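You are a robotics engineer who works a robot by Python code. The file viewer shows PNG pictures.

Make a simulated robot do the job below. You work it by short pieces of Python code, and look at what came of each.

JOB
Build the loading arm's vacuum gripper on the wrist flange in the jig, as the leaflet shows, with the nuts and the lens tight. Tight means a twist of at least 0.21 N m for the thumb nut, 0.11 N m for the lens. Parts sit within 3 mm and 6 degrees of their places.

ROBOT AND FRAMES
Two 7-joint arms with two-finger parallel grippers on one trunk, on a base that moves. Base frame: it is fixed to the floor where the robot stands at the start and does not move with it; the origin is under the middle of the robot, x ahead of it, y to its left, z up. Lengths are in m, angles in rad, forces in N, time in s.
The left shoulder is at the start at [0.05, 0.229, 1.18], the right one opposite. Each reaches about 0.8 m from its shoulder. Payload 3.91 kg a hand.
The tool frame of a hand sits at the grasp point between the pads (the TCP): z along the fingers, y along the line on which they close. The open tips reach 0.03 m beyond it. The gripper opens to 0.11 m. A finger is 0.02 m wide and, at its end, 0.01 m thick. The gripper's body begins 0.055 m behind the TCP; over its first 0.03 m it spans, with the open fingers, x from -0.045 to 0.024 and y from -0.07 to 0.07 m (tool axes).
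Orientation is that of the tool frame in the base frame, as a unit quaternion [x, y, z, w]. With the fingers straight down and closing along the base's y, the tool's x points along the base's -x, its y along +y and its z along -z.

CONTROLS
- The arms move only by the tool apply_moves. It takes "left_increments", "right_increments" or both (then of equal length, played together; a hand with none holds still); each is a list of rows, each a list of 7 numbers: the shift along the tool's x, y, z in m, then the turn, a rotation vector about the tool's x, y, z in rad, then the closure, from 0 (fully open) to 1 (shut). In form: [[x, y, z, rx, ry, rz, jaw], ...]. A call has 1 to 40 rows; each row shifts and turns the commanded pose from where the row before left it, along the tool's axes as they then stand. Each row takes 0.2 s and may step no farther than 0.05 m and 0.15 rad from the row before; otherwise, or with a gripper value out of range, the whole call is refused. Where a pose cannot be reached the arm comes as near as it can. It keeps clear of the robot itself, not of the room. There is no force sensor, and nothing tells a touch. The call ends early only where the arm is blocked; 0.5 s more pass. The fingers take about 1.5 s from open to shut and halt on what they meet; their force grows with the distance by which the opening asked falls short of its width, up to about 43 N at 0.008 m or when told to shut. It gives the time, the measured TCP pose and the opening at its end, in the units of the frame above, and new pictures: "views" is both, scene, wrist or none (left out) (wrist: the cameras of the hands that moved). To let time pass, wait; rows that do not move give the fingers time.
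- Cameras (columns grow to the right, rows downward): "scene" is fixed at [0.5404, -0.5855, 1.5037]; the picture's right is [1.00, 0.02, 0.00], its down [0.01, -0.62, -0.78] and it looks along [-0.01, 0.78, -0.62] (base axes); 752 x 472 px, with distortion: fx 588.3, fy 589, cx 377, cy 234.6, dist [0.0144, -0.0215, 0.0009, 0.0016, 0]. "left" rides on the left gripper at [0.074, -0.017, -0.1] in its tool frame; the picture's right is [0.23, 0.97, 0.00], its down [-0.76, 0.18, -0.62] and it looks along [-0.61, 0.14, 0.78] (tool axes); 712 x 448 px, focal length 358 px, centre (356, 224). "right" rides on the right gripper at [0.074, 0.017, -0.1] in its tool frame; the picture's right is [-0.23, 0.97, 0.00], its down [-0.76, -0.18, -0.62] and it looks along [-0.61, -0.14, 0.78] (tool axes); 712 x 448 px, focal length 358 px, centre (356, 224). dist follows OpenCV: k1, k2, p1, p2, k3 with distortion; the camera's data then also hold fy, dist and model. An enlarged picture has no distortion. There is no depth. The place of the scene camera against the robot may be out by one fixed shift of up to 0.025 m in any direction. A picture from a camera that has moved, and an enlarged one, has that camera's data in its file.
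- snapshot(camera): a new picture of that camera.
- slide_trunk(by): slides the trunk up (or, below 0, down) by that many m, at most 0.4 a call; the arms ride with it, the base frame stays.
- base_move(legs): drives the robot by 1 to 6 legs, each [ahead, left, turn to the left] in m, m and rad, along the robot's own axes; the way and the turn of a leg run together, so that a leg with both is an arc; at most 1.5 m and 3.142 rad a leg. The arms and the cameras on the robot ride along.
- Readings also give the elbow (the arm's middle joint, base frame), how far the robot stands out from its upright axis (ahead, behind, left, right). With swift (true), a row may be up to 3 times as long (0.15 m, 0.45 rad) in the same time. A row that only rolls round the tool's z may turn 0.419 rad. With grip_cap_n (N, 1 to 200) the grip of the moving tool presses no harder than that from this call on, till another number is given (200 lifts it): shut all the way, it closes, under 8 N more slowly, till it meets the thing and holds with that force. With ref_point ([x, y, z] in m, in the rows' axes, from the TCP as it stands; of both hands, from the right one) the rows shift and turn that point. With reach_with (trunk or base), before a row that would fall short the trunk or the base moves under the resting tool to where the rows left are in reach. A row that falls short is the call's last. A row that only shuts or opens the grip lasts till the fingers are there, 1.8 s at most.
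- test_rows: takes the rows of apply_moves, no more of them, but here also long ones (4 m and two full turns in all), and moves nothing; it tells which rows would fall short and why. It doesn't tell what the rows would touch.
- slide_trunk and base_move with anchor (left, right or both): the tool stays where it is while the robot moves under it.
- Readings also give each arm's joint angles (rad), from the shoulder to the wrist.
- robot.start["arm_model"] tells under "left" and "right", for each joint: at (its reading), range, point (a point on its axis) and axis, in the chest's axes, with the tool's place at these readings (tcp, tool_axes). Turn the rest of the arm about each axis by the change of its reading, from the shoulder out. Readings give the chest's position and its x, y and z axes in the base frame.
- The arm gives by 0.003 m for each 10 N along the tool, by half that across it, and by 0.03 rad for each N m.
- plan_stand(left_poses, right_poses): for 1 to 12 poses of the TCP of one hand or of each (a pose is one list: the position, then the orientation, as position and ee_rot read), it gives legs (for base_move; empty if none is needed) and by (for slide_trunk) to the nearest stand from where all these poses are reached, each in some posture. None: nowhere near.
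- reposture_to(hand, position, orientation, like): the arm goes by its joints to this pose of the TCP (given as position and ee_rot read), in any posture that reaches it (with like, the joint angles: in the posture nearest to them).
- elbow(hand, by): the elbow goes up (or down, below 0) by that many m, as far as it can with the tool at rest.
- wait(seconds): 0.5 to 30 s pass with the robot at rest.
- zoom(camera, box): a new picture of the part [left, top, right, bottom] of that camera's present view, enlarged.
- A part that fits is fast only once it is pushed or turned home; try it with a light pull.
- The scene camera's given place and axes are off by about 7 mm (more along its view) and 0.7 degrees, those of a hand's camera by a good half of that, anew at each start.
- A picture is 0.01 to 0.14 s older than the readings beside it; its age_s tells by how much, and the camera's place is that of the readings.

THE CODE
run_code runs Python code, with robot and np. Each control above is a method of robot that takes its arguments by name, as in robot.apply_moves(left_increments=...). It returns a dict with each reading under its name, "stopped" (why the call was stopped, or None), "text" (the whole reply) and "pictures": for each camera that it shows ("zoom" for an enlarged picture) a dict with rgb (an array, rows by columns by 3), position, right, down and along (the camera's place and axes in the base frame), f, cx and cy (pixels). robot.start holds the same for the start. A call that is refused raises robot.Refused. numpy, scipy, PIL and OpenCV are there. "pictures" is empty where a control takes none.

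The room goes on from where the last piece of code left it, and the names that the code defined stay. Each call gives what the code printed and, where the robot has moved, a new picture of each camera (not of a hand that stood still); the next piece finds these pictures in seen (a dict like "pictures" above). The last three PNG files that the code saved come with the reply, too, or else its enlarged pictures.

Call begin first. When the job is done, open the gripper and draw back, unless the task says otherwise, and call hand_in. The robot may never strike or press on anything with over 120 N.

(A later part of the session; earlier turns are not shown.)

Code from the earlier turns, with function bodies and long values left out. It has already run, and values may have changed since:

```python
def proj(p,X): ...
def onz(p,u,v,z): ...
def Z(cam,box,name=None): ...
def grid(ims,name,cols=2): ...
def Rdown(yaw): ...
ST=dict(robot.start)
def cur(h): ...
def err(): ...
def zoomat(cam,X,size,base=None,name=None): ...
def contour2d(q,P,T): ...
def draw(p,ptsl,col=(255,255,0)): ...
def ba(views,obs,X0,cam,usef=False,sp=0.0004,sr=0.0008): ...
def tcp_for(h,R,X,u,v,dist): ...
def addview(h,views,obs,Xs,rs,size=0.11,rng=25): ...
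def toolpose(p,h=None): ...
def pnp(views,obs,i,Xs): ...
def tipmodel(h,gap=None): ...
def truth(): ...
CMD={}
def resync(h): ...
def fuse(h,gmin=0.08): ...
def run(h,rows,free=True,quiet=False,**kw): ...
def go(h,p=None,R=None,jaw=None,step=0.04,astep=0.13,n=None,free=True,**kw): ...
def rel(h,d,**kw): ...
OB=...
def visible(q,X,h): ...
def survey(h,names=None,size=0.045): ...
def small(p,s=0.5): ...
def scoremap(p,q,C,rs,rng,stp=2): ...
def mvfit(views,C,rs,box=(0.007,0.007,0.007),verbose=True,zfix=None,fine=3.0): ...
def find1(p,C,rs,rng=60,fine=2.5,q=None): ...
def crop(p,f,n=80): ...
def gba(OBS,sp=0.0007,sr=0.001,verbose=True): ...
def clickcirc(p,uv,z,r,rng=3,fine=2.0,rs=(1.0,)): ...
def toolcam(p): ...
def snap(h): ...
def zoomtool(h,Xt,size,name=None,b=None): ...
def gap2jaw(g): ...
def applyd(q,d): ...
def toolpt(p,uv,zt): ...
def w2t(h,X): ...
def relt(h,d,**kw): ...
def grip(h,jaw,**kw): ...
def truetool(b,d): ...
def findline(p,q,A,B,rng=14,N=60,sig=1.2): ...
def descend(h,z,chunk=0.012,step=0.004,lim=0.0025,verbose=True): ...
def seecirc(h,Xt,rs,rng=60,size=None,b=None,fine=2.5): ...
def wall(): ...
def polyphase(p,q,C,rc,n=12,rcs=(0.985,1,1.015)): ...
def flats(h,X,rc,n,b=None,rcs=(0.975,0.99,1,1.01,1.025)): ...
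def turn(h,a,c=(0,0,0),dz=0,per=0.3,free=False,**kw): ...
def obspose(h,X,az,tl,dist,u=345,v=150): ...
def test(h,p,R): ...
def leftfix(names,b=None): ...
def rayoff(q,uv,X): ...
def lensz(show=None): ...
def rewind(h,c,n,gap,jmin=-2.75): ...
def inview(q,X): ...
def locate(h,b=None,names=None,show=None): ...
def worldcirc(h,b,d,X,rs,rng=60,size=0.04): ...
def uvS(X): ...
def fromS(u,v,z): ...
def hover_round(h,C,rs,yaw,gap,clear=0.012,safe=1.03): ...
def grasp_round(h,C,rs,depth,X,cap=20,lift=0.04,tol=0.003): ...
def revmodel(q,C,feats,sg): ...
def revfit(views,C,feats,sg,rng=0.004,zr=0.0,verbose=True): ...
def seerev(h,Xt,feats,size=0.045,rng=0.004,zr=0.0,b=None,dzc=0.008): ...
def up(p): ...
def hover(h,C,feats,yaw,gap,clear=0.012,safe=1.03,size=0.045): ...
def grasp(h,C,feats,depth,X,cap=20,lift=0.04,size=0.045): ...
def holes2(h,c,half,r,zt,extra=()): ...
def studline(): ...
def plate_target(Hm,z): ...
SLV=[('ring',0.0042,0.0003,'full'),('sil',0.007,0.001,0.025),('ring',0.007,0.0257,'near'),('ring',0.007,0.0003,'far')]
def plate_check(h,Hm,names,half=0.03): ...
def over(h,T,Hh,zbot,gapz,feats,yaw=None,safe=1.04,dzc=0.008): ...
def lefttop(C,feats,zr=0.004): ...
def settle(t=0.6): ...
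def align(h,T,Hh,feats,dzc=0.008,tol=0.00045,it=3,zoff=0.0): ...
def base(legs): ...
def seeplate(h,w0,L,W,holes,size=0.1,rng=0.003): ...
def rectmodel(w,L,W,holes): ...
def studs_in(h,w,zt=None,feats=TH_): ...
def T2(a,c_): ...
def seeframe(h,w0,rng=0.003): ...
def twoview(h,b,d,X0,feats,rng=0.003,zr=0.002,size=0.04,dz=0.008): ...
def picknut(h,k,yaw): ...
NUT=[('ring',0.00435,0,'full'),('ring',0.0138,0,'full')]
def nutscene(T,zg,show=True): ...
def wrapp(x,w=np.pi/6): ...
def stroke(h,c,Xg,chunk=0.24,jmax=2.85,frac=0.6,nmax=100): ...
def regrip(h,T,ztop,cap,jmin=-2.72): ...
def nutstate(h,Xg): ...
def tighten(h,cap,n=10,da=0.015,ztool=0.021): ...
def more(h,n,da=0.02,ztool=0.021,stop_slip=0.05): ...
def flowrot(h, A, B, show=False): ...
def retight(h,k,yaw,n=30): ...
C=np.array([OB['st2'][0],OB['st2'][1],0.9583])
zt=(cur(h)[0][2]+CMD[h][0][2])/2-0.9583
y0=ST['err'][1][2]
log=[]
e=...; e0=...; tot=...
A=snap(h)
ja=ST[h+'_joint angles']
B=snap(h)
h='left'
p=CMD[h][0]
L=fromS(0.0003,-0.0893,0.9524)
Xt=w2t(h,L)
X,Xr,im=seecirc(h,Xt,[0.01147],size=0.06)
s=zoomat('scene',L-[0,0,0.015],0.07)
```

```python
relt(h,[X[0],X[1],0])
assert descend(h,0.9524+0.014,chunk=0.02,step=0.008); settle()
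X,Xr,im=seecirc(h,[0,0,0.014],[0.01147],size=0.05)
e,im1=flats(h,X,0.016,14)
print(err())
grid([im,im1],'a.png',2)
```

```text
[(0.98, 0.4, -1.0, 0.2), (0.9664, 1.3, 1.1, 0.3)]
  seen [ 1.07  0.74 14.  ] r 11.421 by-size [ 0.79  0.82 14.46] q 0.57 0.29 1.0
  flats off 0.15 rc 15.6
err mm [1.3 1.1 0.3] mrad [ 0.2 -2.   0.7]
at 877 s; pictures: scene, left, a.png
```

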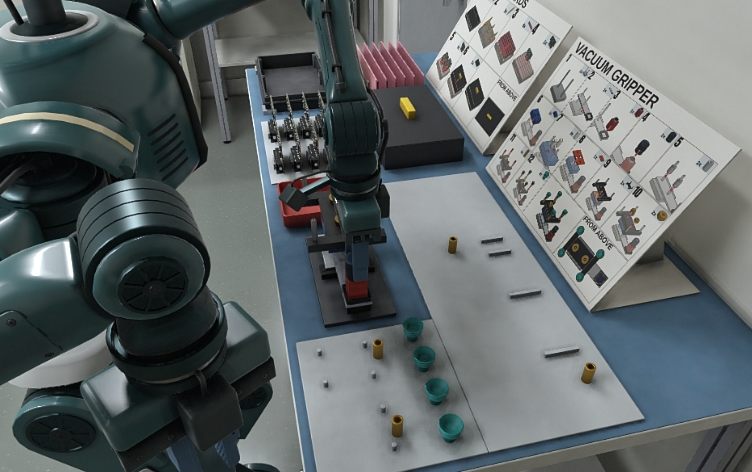

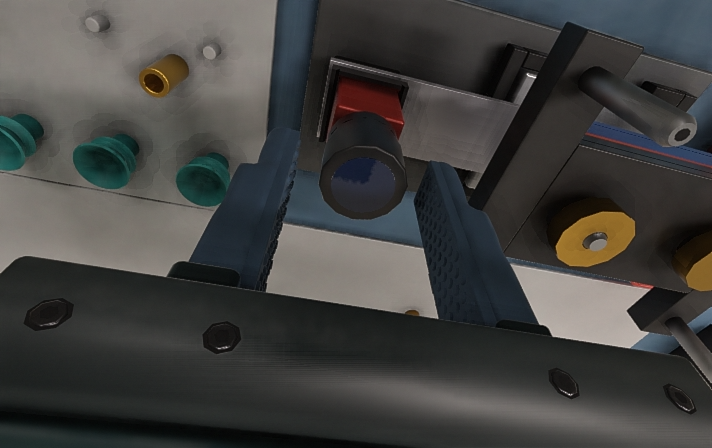

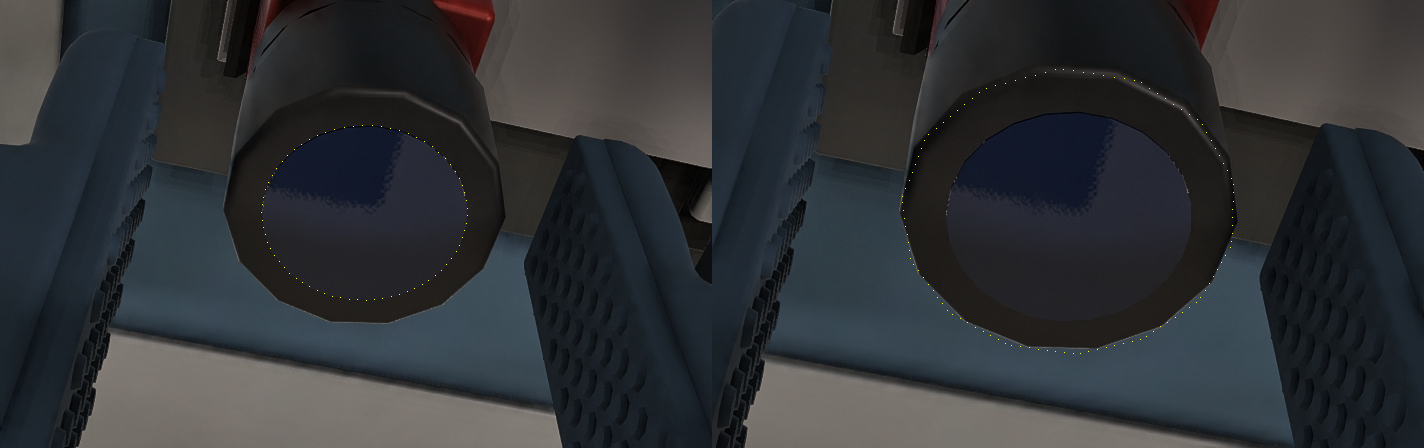

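```python
from scipy.ndimage import map_coordinates, gaussian_filter1d
def lensphase(h,Xg,n=14,th=np.radians(np.arange(125,236,1.0))):
    z=zoomtool(h,Xg,0.042); q=toolcam(z)
    f=find1(z,np.array(Xg),[0.01145],30,q=q); X=onz(q,*f['uv'],Xg[2])
    rs=np.arange(0.0142,0.0168,0.00002); P=X+np.stack([np.cos(th)[:,None]*rs,np.sin(th)[:,None]*rs,0*th[:,None]*rs],-1)
    uv=proj(q,P.reshape(-1,3))-0.5
    I=np.stack([map_coordinates(z['rgb'][...,c].astype(float),[uv[:,1],uv[:,0]],order=1).reshape(len(th),-1) for c in range(3)],-1)
    g=np.linalg.norm(gaussian_filter1d(I,4,axis=1,order=1),axis=2); r=rs[g.argmax(1)]
    best=[]; w=2*np.pi/n
    for ph in np.arange(0,w,0.003):
        m=1/np.cos((th-ph)%w-w/2); A=np.c_[m,np.cos(th),np.sin(th)]*1.0
        rr=r-0.0152*(m-1); A=np.c_[np.ones_like(th),np.cos(th),np.sin(th)]
        c=np.linalg.lstsq(A,rr,rcond=None)[0]; best.append((np.mean(np.minimum(abs(rr-A@c),0.00015)),ph))
    k=min(best); E=proj(q,X+np.c_[np.cos(th)*r,np.sin(th)*r,0*r])-0.5
    return X,k[1],k[0],draw(z,[E])
relt(h,[X[0]*0.8,X[1]*0.8,0]); settle()
for n in (14,):
    X,ph,res,im=lensphase(h,[0,0,0.0143],n); print(n,(X*1e3).round(2),ph,res*1e3)
turn(h,-0.05,free=True); 
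for i in range(3):
    turn(h,0.0167); X,ph,res,im=lensphase(h,X); print((X*1e3).round(2),round(ph,3),round(res*1e3,3),err())
grid([im],'a.png',1)
```

```text
14 [1.00e-02 5.30e-01 1.43e+01] 0.024 0.022387721894583754
[ 0.08  0.5  14.3 ] 0.06 0.021 err mm [0.8 0.3 0.7] mrad [-2.  -2.  -1.8]
[ 0.03  0.45 14.3 ] 0.051 0.021 err mm [0.9 0.3 0.9] mrad [ 1.9 -1.5  2.8]
[ 0.17  0.55 14.3 ] 0.033 0.021 err mm [0.8 0.3 0.7] mrad [ 1.9 -1.5 -2.6]
at 880 s; pictures: scene, a.png
```

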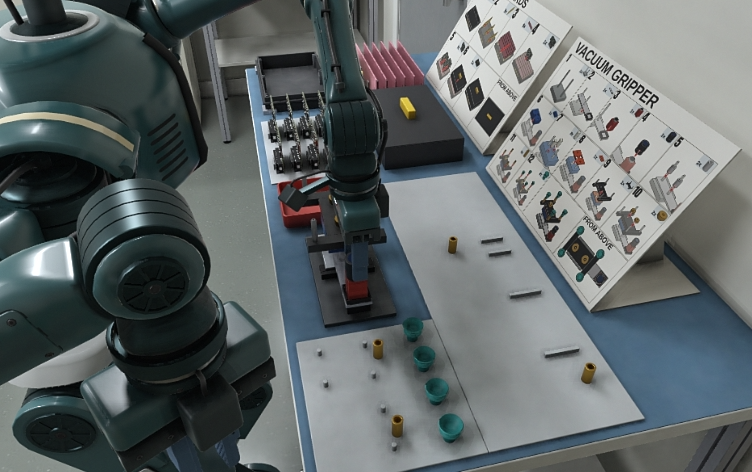

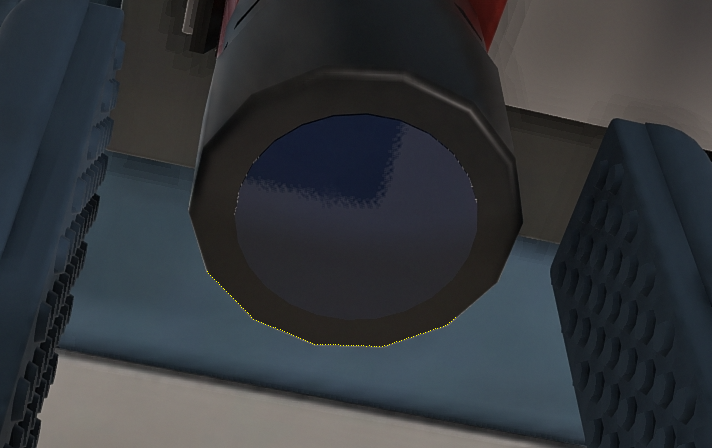

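```python
grip(h,1.0,grip_cap_n=18); settle(0.5)
X,p0_,res,im=lensphase(h,X); print(ST['left_finger_gap'],(X*1e3).round(2),p0_,err())
log=[]
for k in range(14):
    turn(h,0.015); X,ph,res,im=lensphase(h,X); s=-wrapp(ph-p0_,2*np.pi/14)
    log.append((round(0.015*(k+1),3),round(s,3),round(ST['err'][1][2]*1e3),ST[h+'_finger_gap']))
    if s>0.05 or ST['err'][1][2]>0.013: break
print([tuple(map(float,l)) for l in log])
A=snap(h); ja=ST[h+'_joint angles']; print(err())
grip(h,gap2jaw(0.044)); settle(0.6)
B=snap(h); print(ja,ST[h+'_joint angles'],err())
flowrot(h,A,B)
X,ph,res,im2=lensphase(h,X); print(ph)
grid([im,im2],'a.png',2)
```

```text
0.0304 [ 0.21  0.16 14.3 ] 0.018000000000000002 err mm [0.8 0.4 0.7] mrad [ 1.9 -1.5 -2.6]
[(0.015, -0.003, 6.0, 0.0304), (0.03, 0.003, 7.0, 0.0305), (0.045, 0.018, 10.0, 0.0305), (0.06, 0.029, 11.0, 0.0305), (0.075, 0.05, 8.0, 0.0305), (0.09, 0.053, 11.0, 0.0305)]
err mm [-1.2 -0.8  0.1] mrad [ 1.9 -3.6 11. ]
[1.977, -0.084, -2.019, 1.714, 1.948, -1.072, 1.529] [1.977, -0.082, -2.019, 1.714, 1.948, -1.072, 1.52] err mm [-1.4 -0.9  0.1] mrad [ 4.  -5.4  2.8]
n 61 tool moved mm [ 0.13  0.1  -0.08] mrad [-0.5  1.5 16.9] med res 0.451
0.387
at 886 s; pictures: scene, left, a.png
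```

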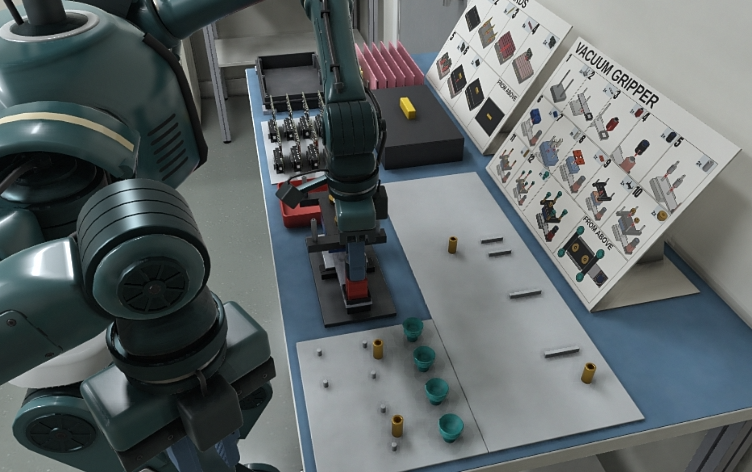

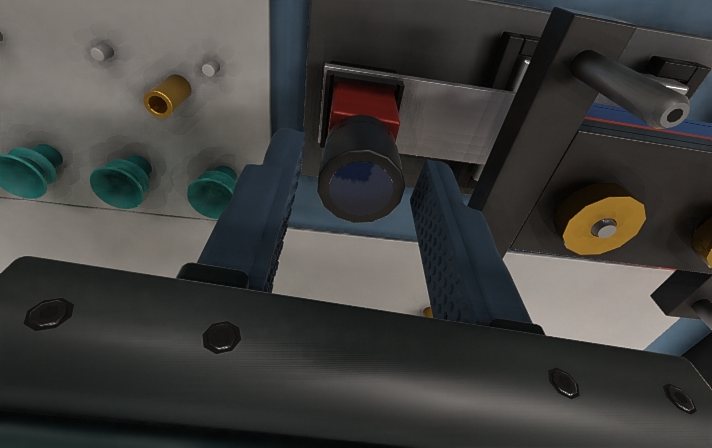

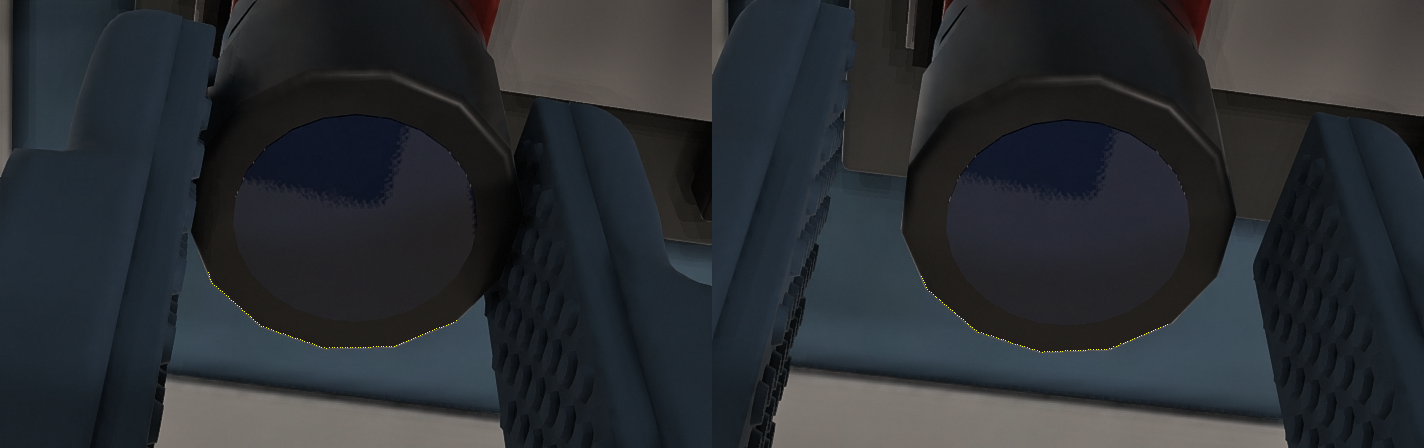

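```python
resync('left'); rel('left',[0,0,0.085],step=0.02)
a=Z('scene',[490,150,580,206]); b_=Z('scene',[520,185,600,236]); c=Z('scene',[545,222,635,295])
g=lambda x: x['rgb'] if isinstance(x,dict) else x
grid([g(a),g(b_),g(c)],'a.png',2)
```

```text
at 887 s; pictures: scene, left, a.png
```

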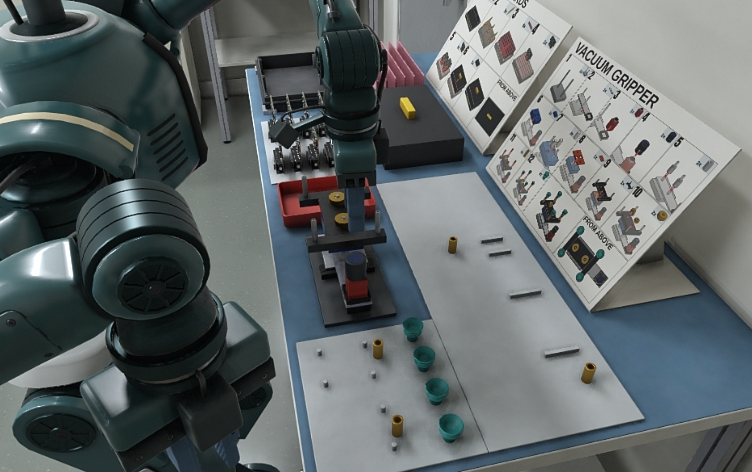

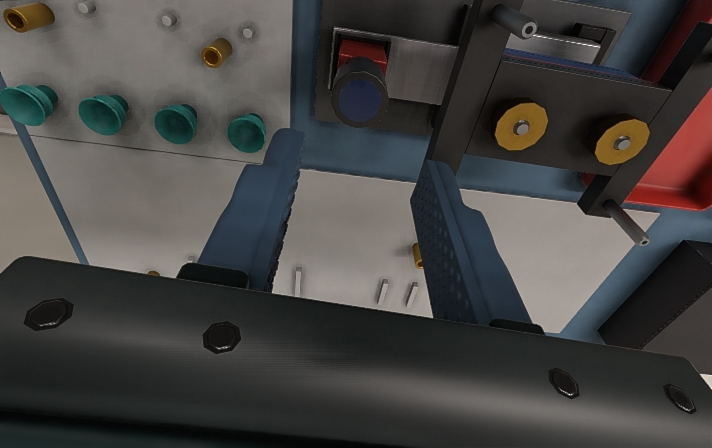

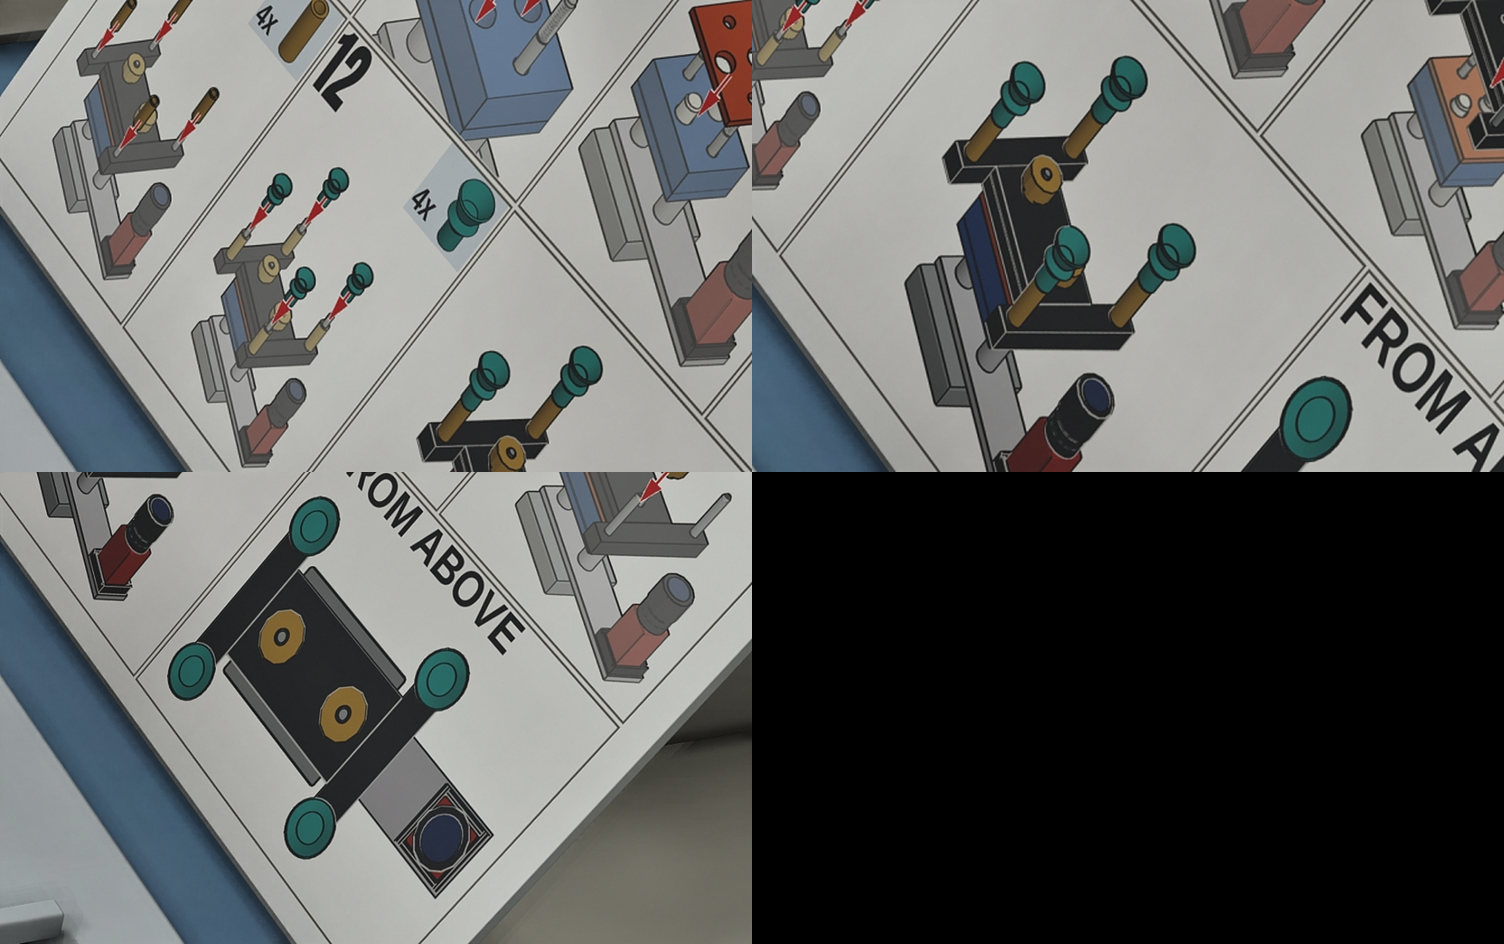

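```python
h='left'
C=OB['slB'].copy(); print(C)
X,im0=hover(h,C,SLV,0.3,0.03,safe=1.045)
Hs,ims=grasp(h,C,SLV,0.014,X,cap=14,lift=0.045)
print(Hs)
grid([im0]+ims,'a.png',2)
```

```text
[0.66233635 0.20128962 0.8822598 ]
err mm [ 1.8  0.  -1. ] mrad [-3.1  2.9 -4.6] [1.721, 0.068, -2.079, 1.138, 1.946, -1.199, 1.005]
  fit [ 0.94  0.15 41.76] score 0.67
  fit [-0.65 -0.04 16.  ] score 0.75
gap 0.0131 err mm [ 0.9  0.  -0.5] mrad [-1.9  1.7 -2.7]
  fit [ 0.1   0.34 16.  ] score 0.62
gap 0.0131
[1.0e-04 3.4e-04 1.6e-02]
at 894 s; pictures: scene, left, a.png
```

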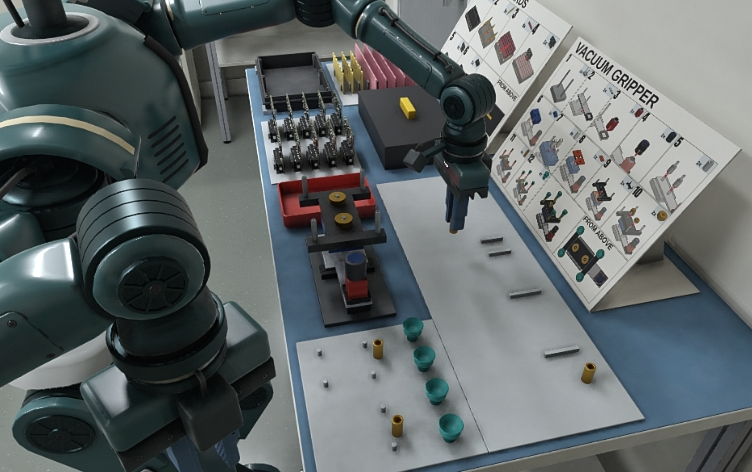

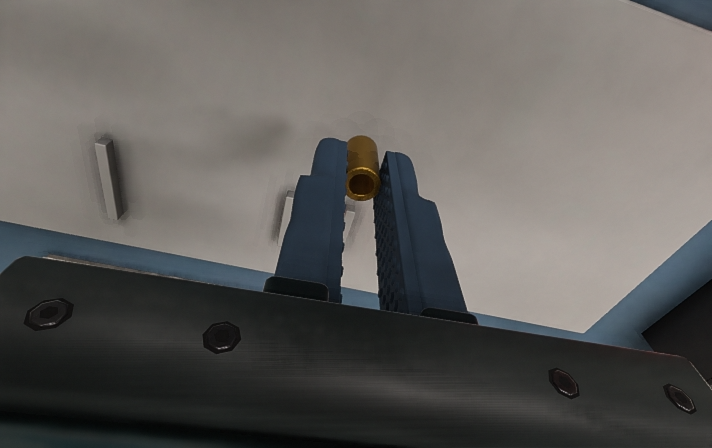

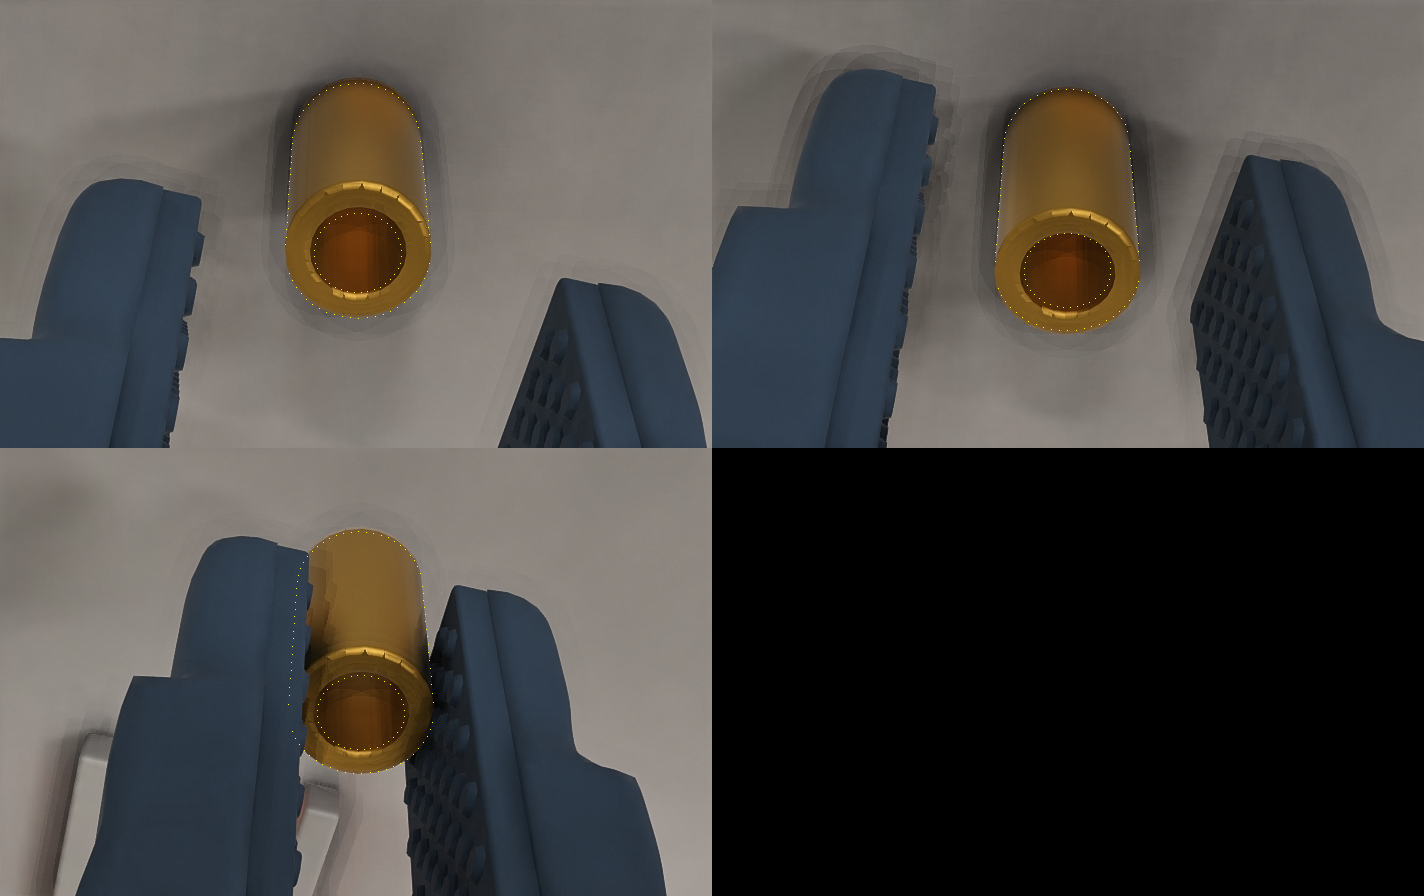

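```python
SLV=[('ring',0.0045,0.0003,'full'),('sil',0.007,0.001,0.026),('ring',0.007,0.0267,'near'),('ring',0.007,0.0004,'far')]
PIN=[('ring',0.0014,0,'full'),('ring',0.0027,0,'full'),('sil',0.0039,0.004,0.03)]
Hs,im=seerev(h,[0,0,0.016],SLV)
for k,(u,v) in dict(p0=(-48.4,90.6),p1=(47.8,90.0),p2=(47.4,-29.8),p3=(-48.8,-29.3)).items(): OB[k]=fromS(u/1e3,v/1e3,0.9848)
T=OB['p1']
X,im0=over(h,T,Hs,0.043,0.024,PIN,yaw=1.25,safe=1.055)
print(ST['left_joint angles'])
e,im1=align(h,T,Hs,PIN)
s=zoomat('scene',T,0.05)
grid([im,im0,im1,s['rgb']],'a.png',2)
```

```text
fit [ 0.07  0.33 16.  ] score 0.77
err mm [ 0.4 -2.1  0.9] mrad [-2.2  0.5  6.1] gap 0.0131
  fit [-0.79  1.03 67.1 ] score 1.01
[2.262, 0.454, -2.171, 1.95, 2.096, -1.155, 2.201]
  fit [-1.01  0.95 67.1 ] score 0.97
   offset [-1.08  0.62] err mm [ 0.4 -2.1  0.9] mrad [-2.2  0.5  6.1]
  fit [-0.75 -0.17 67.02] score 0.93
   offset [-0.82 -0.5 ] err mm [-0.2 -1.3 -0.8] mrad [-0.4  1.7  1. ]
  fit [ 0.45  0.48 67.06] score 0.92
   offset [0.38 0.15] err mm [ 1.5 -0.8  0.5] mrad [-0.3  1.5  0.9]
at 901 s; pictures: scene, left, a.png
```

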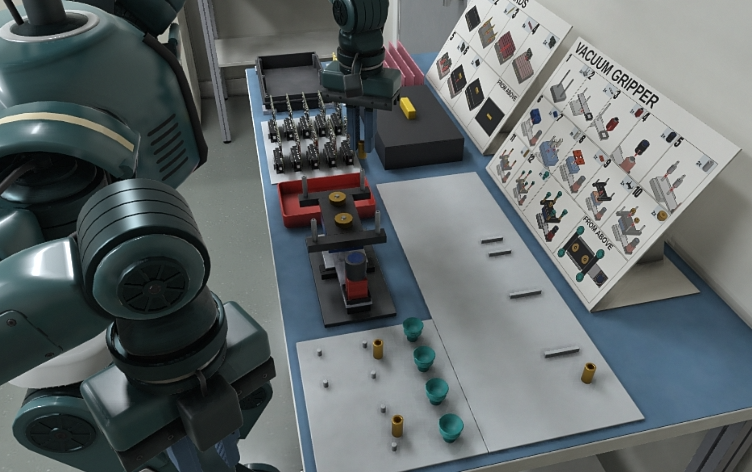

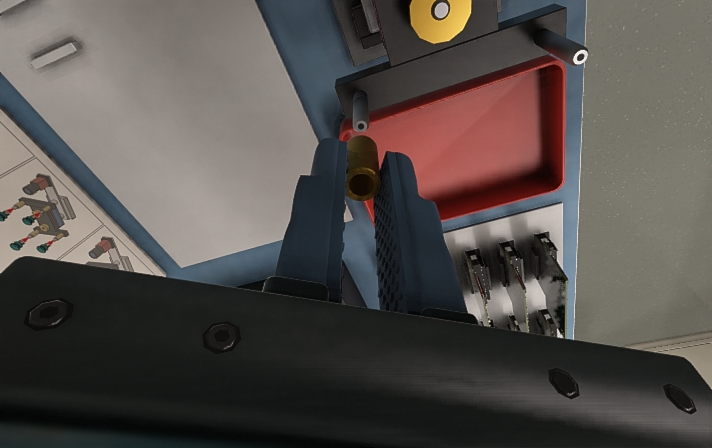

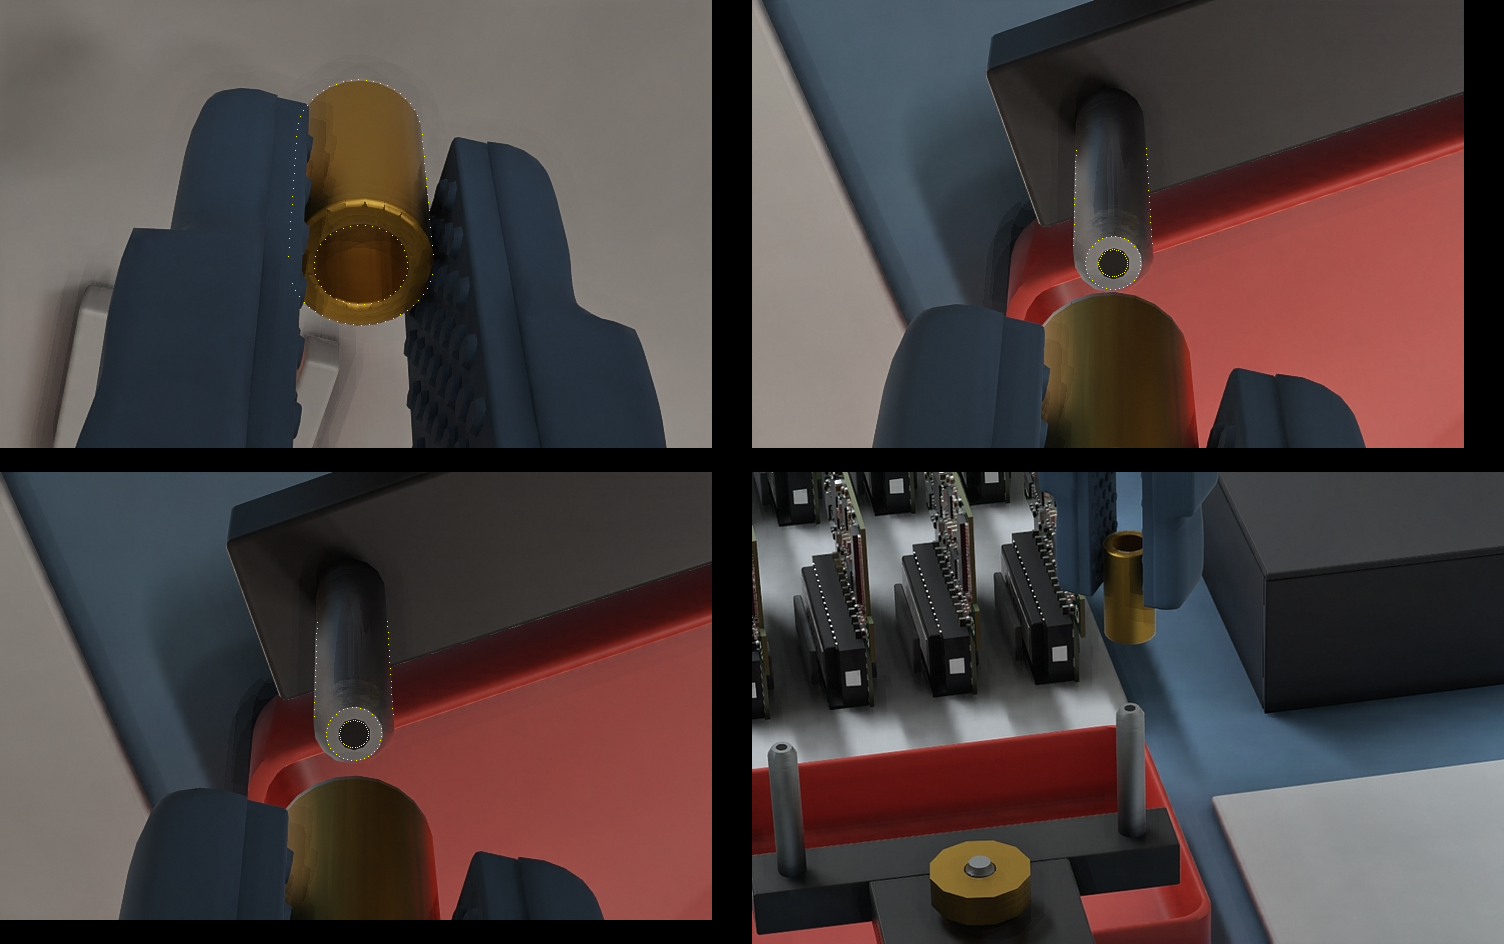

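```python
ok=descend(h,T[2]+0.043+0.003,chunk=0.021,step=0.007)
ok=ok and descend(h,T[2]+0.043-0.009,chunk=0.003,step=0.003,lim=0.0028)
s1=zoomat('scene',T,0.05)
ok=ok and descend(h,0.9444+0.043+0.0005,chunk=0.008,step=0.004,lim=0.0028); settle()
s2=zoomat('scene',T-[0,0,0.015],0.05); z=zoomtool(h,[0,0,0.025],0.06)
print(ok,err())
grid([s1['rgb'],s2['rgb'],z['rgb']],'a.png',2)
```

```text
[(1.0309, -0.6, -0.9, -0.9), (1.0308, -0.3, -0.4, -0.3)]
[(1.0278, 1.0, 0.6, -0.3), (1.0248, 0.5, -0.6, -0.9), (1.0218, -0.0, -2.0, -0.3), (1.0188, 0.9, -1.7, -0.9)]
[(1.0108, 1.1, -2.0, -1.2), (1.0028, 0.4, 0.3, -0.3), (0.9948, -0.8, -0.7, -1.9), (0.9879, 1.3, 0.5, 1.1)]
True err mm [1.3 0.5 1.1] mrad [-1.9  0.2  0.8]
at 909 s; pictures: scene, left, a.png
```

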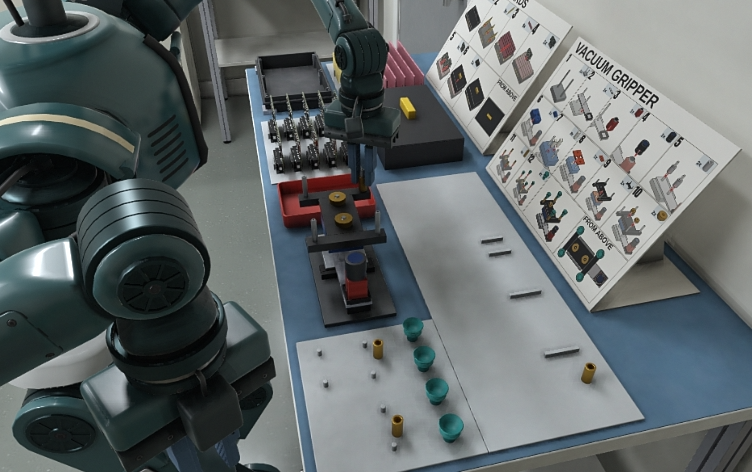

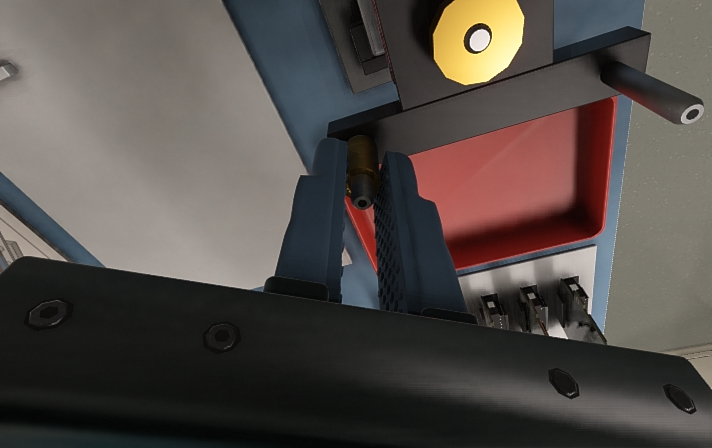

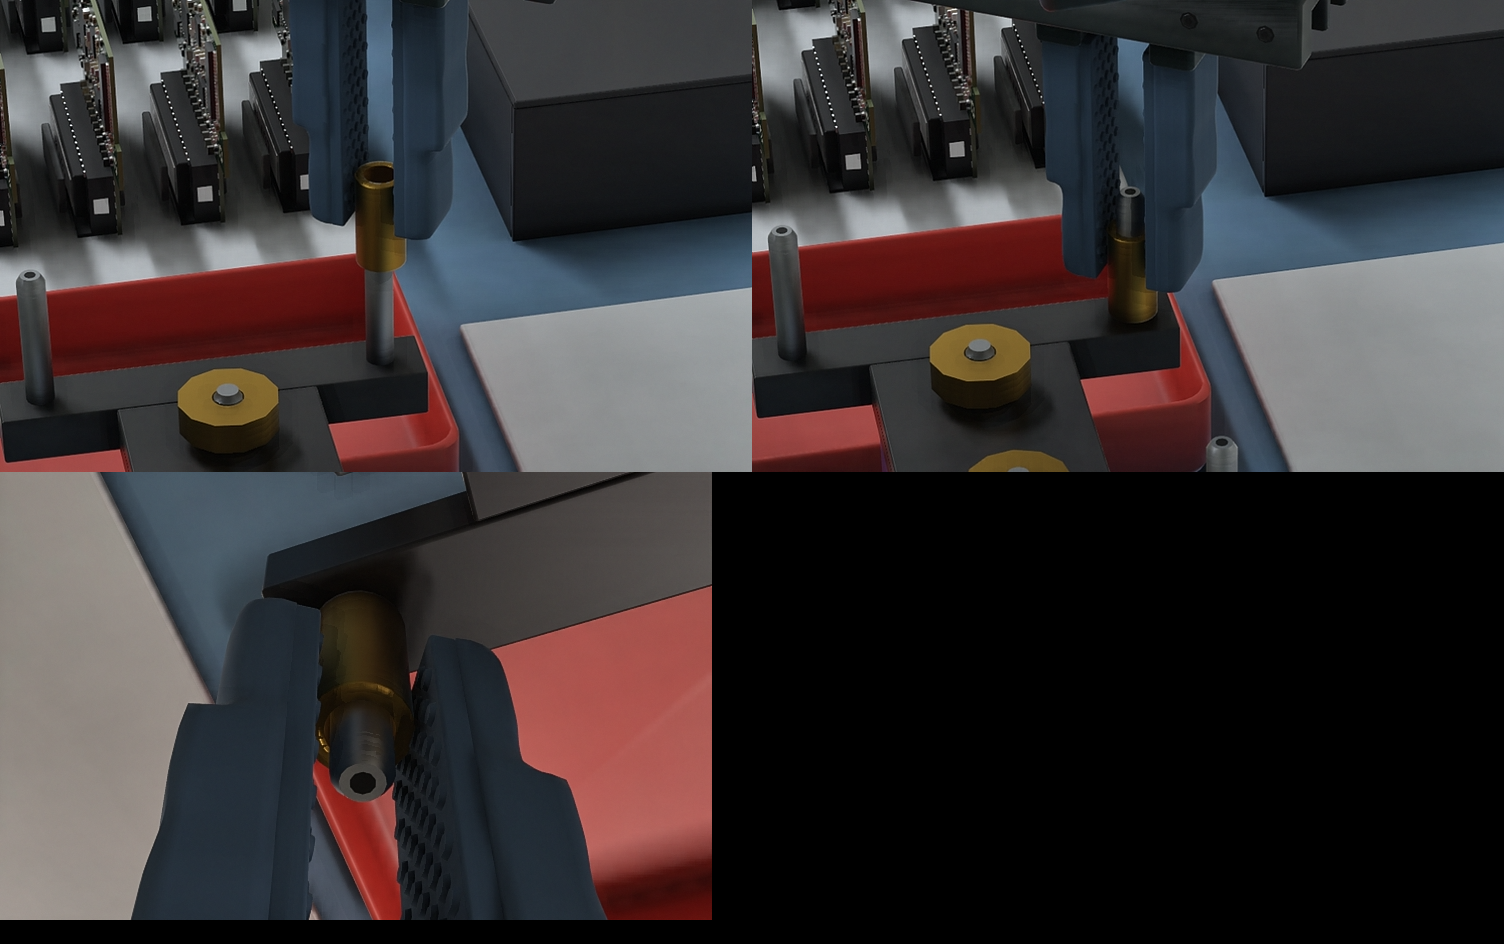

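```python
rel(h,[0,0,-0.001],free=False); print(err())
grip(h,gap2jaw(0.026)); settle(0.4)
go(h,CMD[h][0]+[0,0,0.065],step=0.02)
s1=zoomat('scene',T-[0,0,0.015],0.05)
C=OB['slC'].copy(); print(C); C[2]=0.882
X,im0=hover(h,C,SLV,1.25,0.028,safe=1.05)
Hs,ims=grasp(h,C,SLV,0.014,X,cap=14,lift=0.045)
print(Hs)
grid([s1['rgb'],im0]+ims,'a.png',2)
```

```text
err mm [ 0.8 -0.3  0.1] mrad [-1.9  0.2  0.8]
Traceback (most recent call last):
  File "code130", line 2, in <module>
    grip(h,gap2jaw(0.026)); settle(0.4)
                            ~~~~~~^^^^^
  File "code78", line 1, in settle
    def settle(t=0.6): upd(robot.wait(seconds=t))
                           ~~~~~~~~~~^^^^^^^^^^^
Refused: 0.4 is not a number from 0.5 to 30
at 910 s; pictures: scene, left
```

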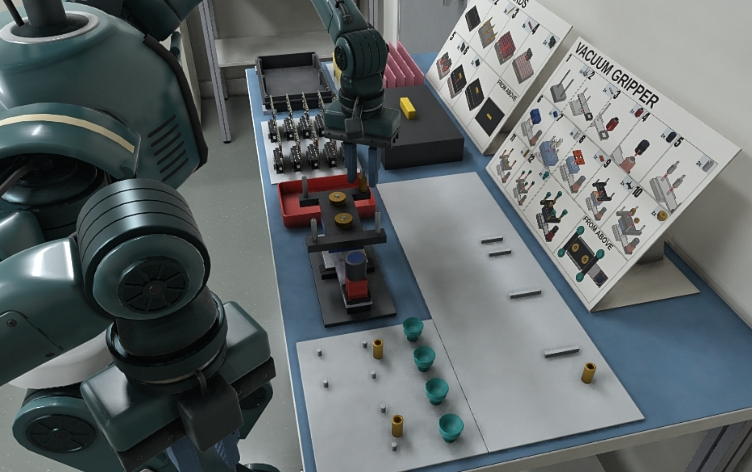

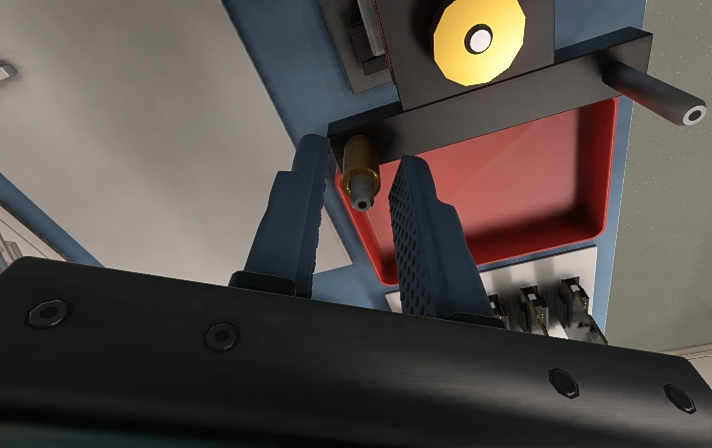

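```python
go(h,CMD[h][0]+[0,0,0.065],step=0.02)
s1=zoomat('scene',T-[0,0,0.015],0.05)
C=OB['slC'].copy(); print(C); C[2]=0.882
X,im0=hover(h,C,SLV,1.25,0.028,safe=1.05)
Hs,ims=grasp(h,C,SLV,0.014,X,cap=14,lift=0.045)
print(Hs)
grid([s1['rgb'],im0]+ims,'a.png',2)
```

```text
[ 0.54183071 -0.03037605  0.8814253 ]
err mm [-1.   0.3 -1.8] mrad [-1.4  1.4  2.5] [1.719, -0.377, -1.953, 1.237, 1.861, -1.215, 2.539]
  fit [-1.58  1.32 41.86] score 0.81
  fit [ 1.19  0.74 16.  ] score 0.88
gap 0.0132 err mm [ 2.   0.3 -1.3] mrad [-1.2  1.2  2.3]
  fit [ 0.14  0.48 16.  ] score 0.67
gap 0.0132
[0.00014 0.00048 0.016  ]
at 920 s; pictures: scene, left, a.png
```

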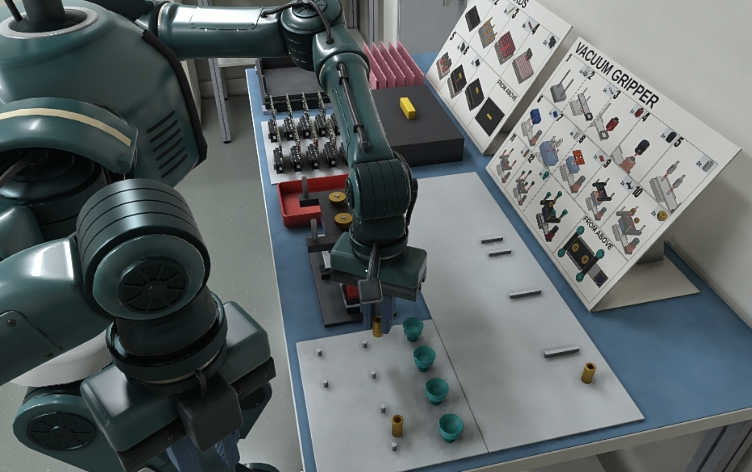

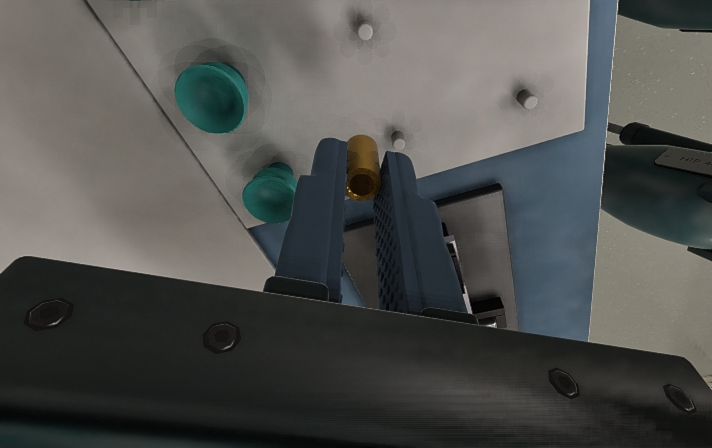

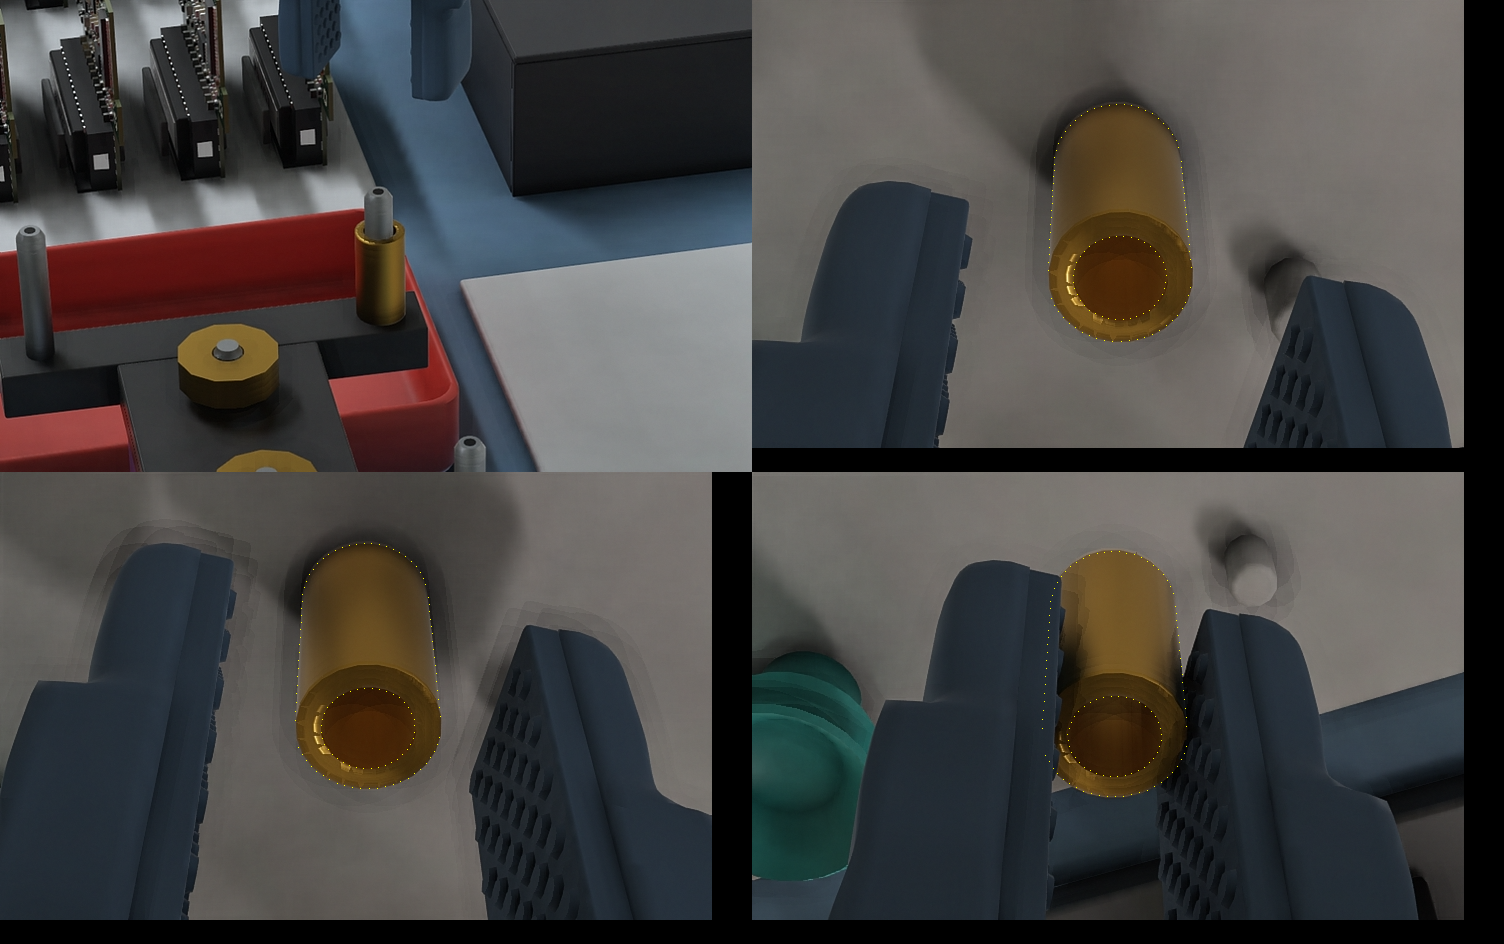

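```python
def placesleeve(h,k,Hs,yaw,obs='scene'):
    T=OB[k]
    X,im0=over(h,T,Hs,0.043,0.024,PIN,yaw=yaw,safe=1.055)
    print(ST[h+'_joint angles']); assert np.hypot(*X[:2])<0.0038
    e,im1=align(h,T,Hs,PIN,tol=0.0005,it=4); assert np.hypot(*e)<0.001
    ok=descend(h,T[2]+0.043+0.003,chunk=0.0215,step=0.007)
    ok=ok and descend(h,T[2]+0.043-0.009,chunk=0.003,step=0.003,lim=0.0028)
    ok=ok and descend(h,0.9444+0.043+0.0000,chunk=0.008,step=0.004,lim=0.0028); settle()
    z=zoomtool(h,[0,0,0.025],0.06); print(ok,err())
    return ok,[im1,z['rgb']]
T=OB['p0']
print(test(h,[T[0],T[1],0.9874],Rdown(1.0)))
ok,ims=placesleeve(h,'p0',Hs,1.0)
s2=zoomat('scene',T-[0,0,0.015],0.05)
grid(ims+[s2['rgb']],'a.png',2)
```

```text
every row is in reach
err mm [-0.5 -0.3 -1.5] mrad [-0.7  1.6  1.4] gap 0.0132
  fit [-1.74  0.22 66.88] score 0.99
[1.936, 0.635, -1.71, 2.297, 1.843, -1.438, 2.377]
  fit [-1.66  0.11 66.88] score 0.98
   offset [-1.8  -0.37] err mm [-0.5 -0.3 -1.5] mrad [-0.7  1.6  1.4]
  fit [ 0.11  0.91 66.75] score 1.04
   offset [-0.03  0.43] err mm [-0.6  0.7 -1.7] mrad [-0.6  1.4  1.3]
[(1.0308, 1.8, -0.8, -0.3)]
[(1.0278, 1.0, -0.6, -1.4), (1.0248, -0.0, 1.1, -0.1), (1.0218, -0.1, -0.3, 0.3), (1.0188, -0.6, 0.8, 0.6)]
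[(1.0108, -0.0, -0.1, 0.1), (1.0028, -1.0, 0.7, 0.7), (0.9948, -0.4, -0.5, -0.2), (0.9874, -0.0, -0.3, 0.3)]
True err mm [-0.  -0.3  0.3] mrad [ 2.3 -4.   1.2]
at 933 s; pictures: scene, left, a.png
```

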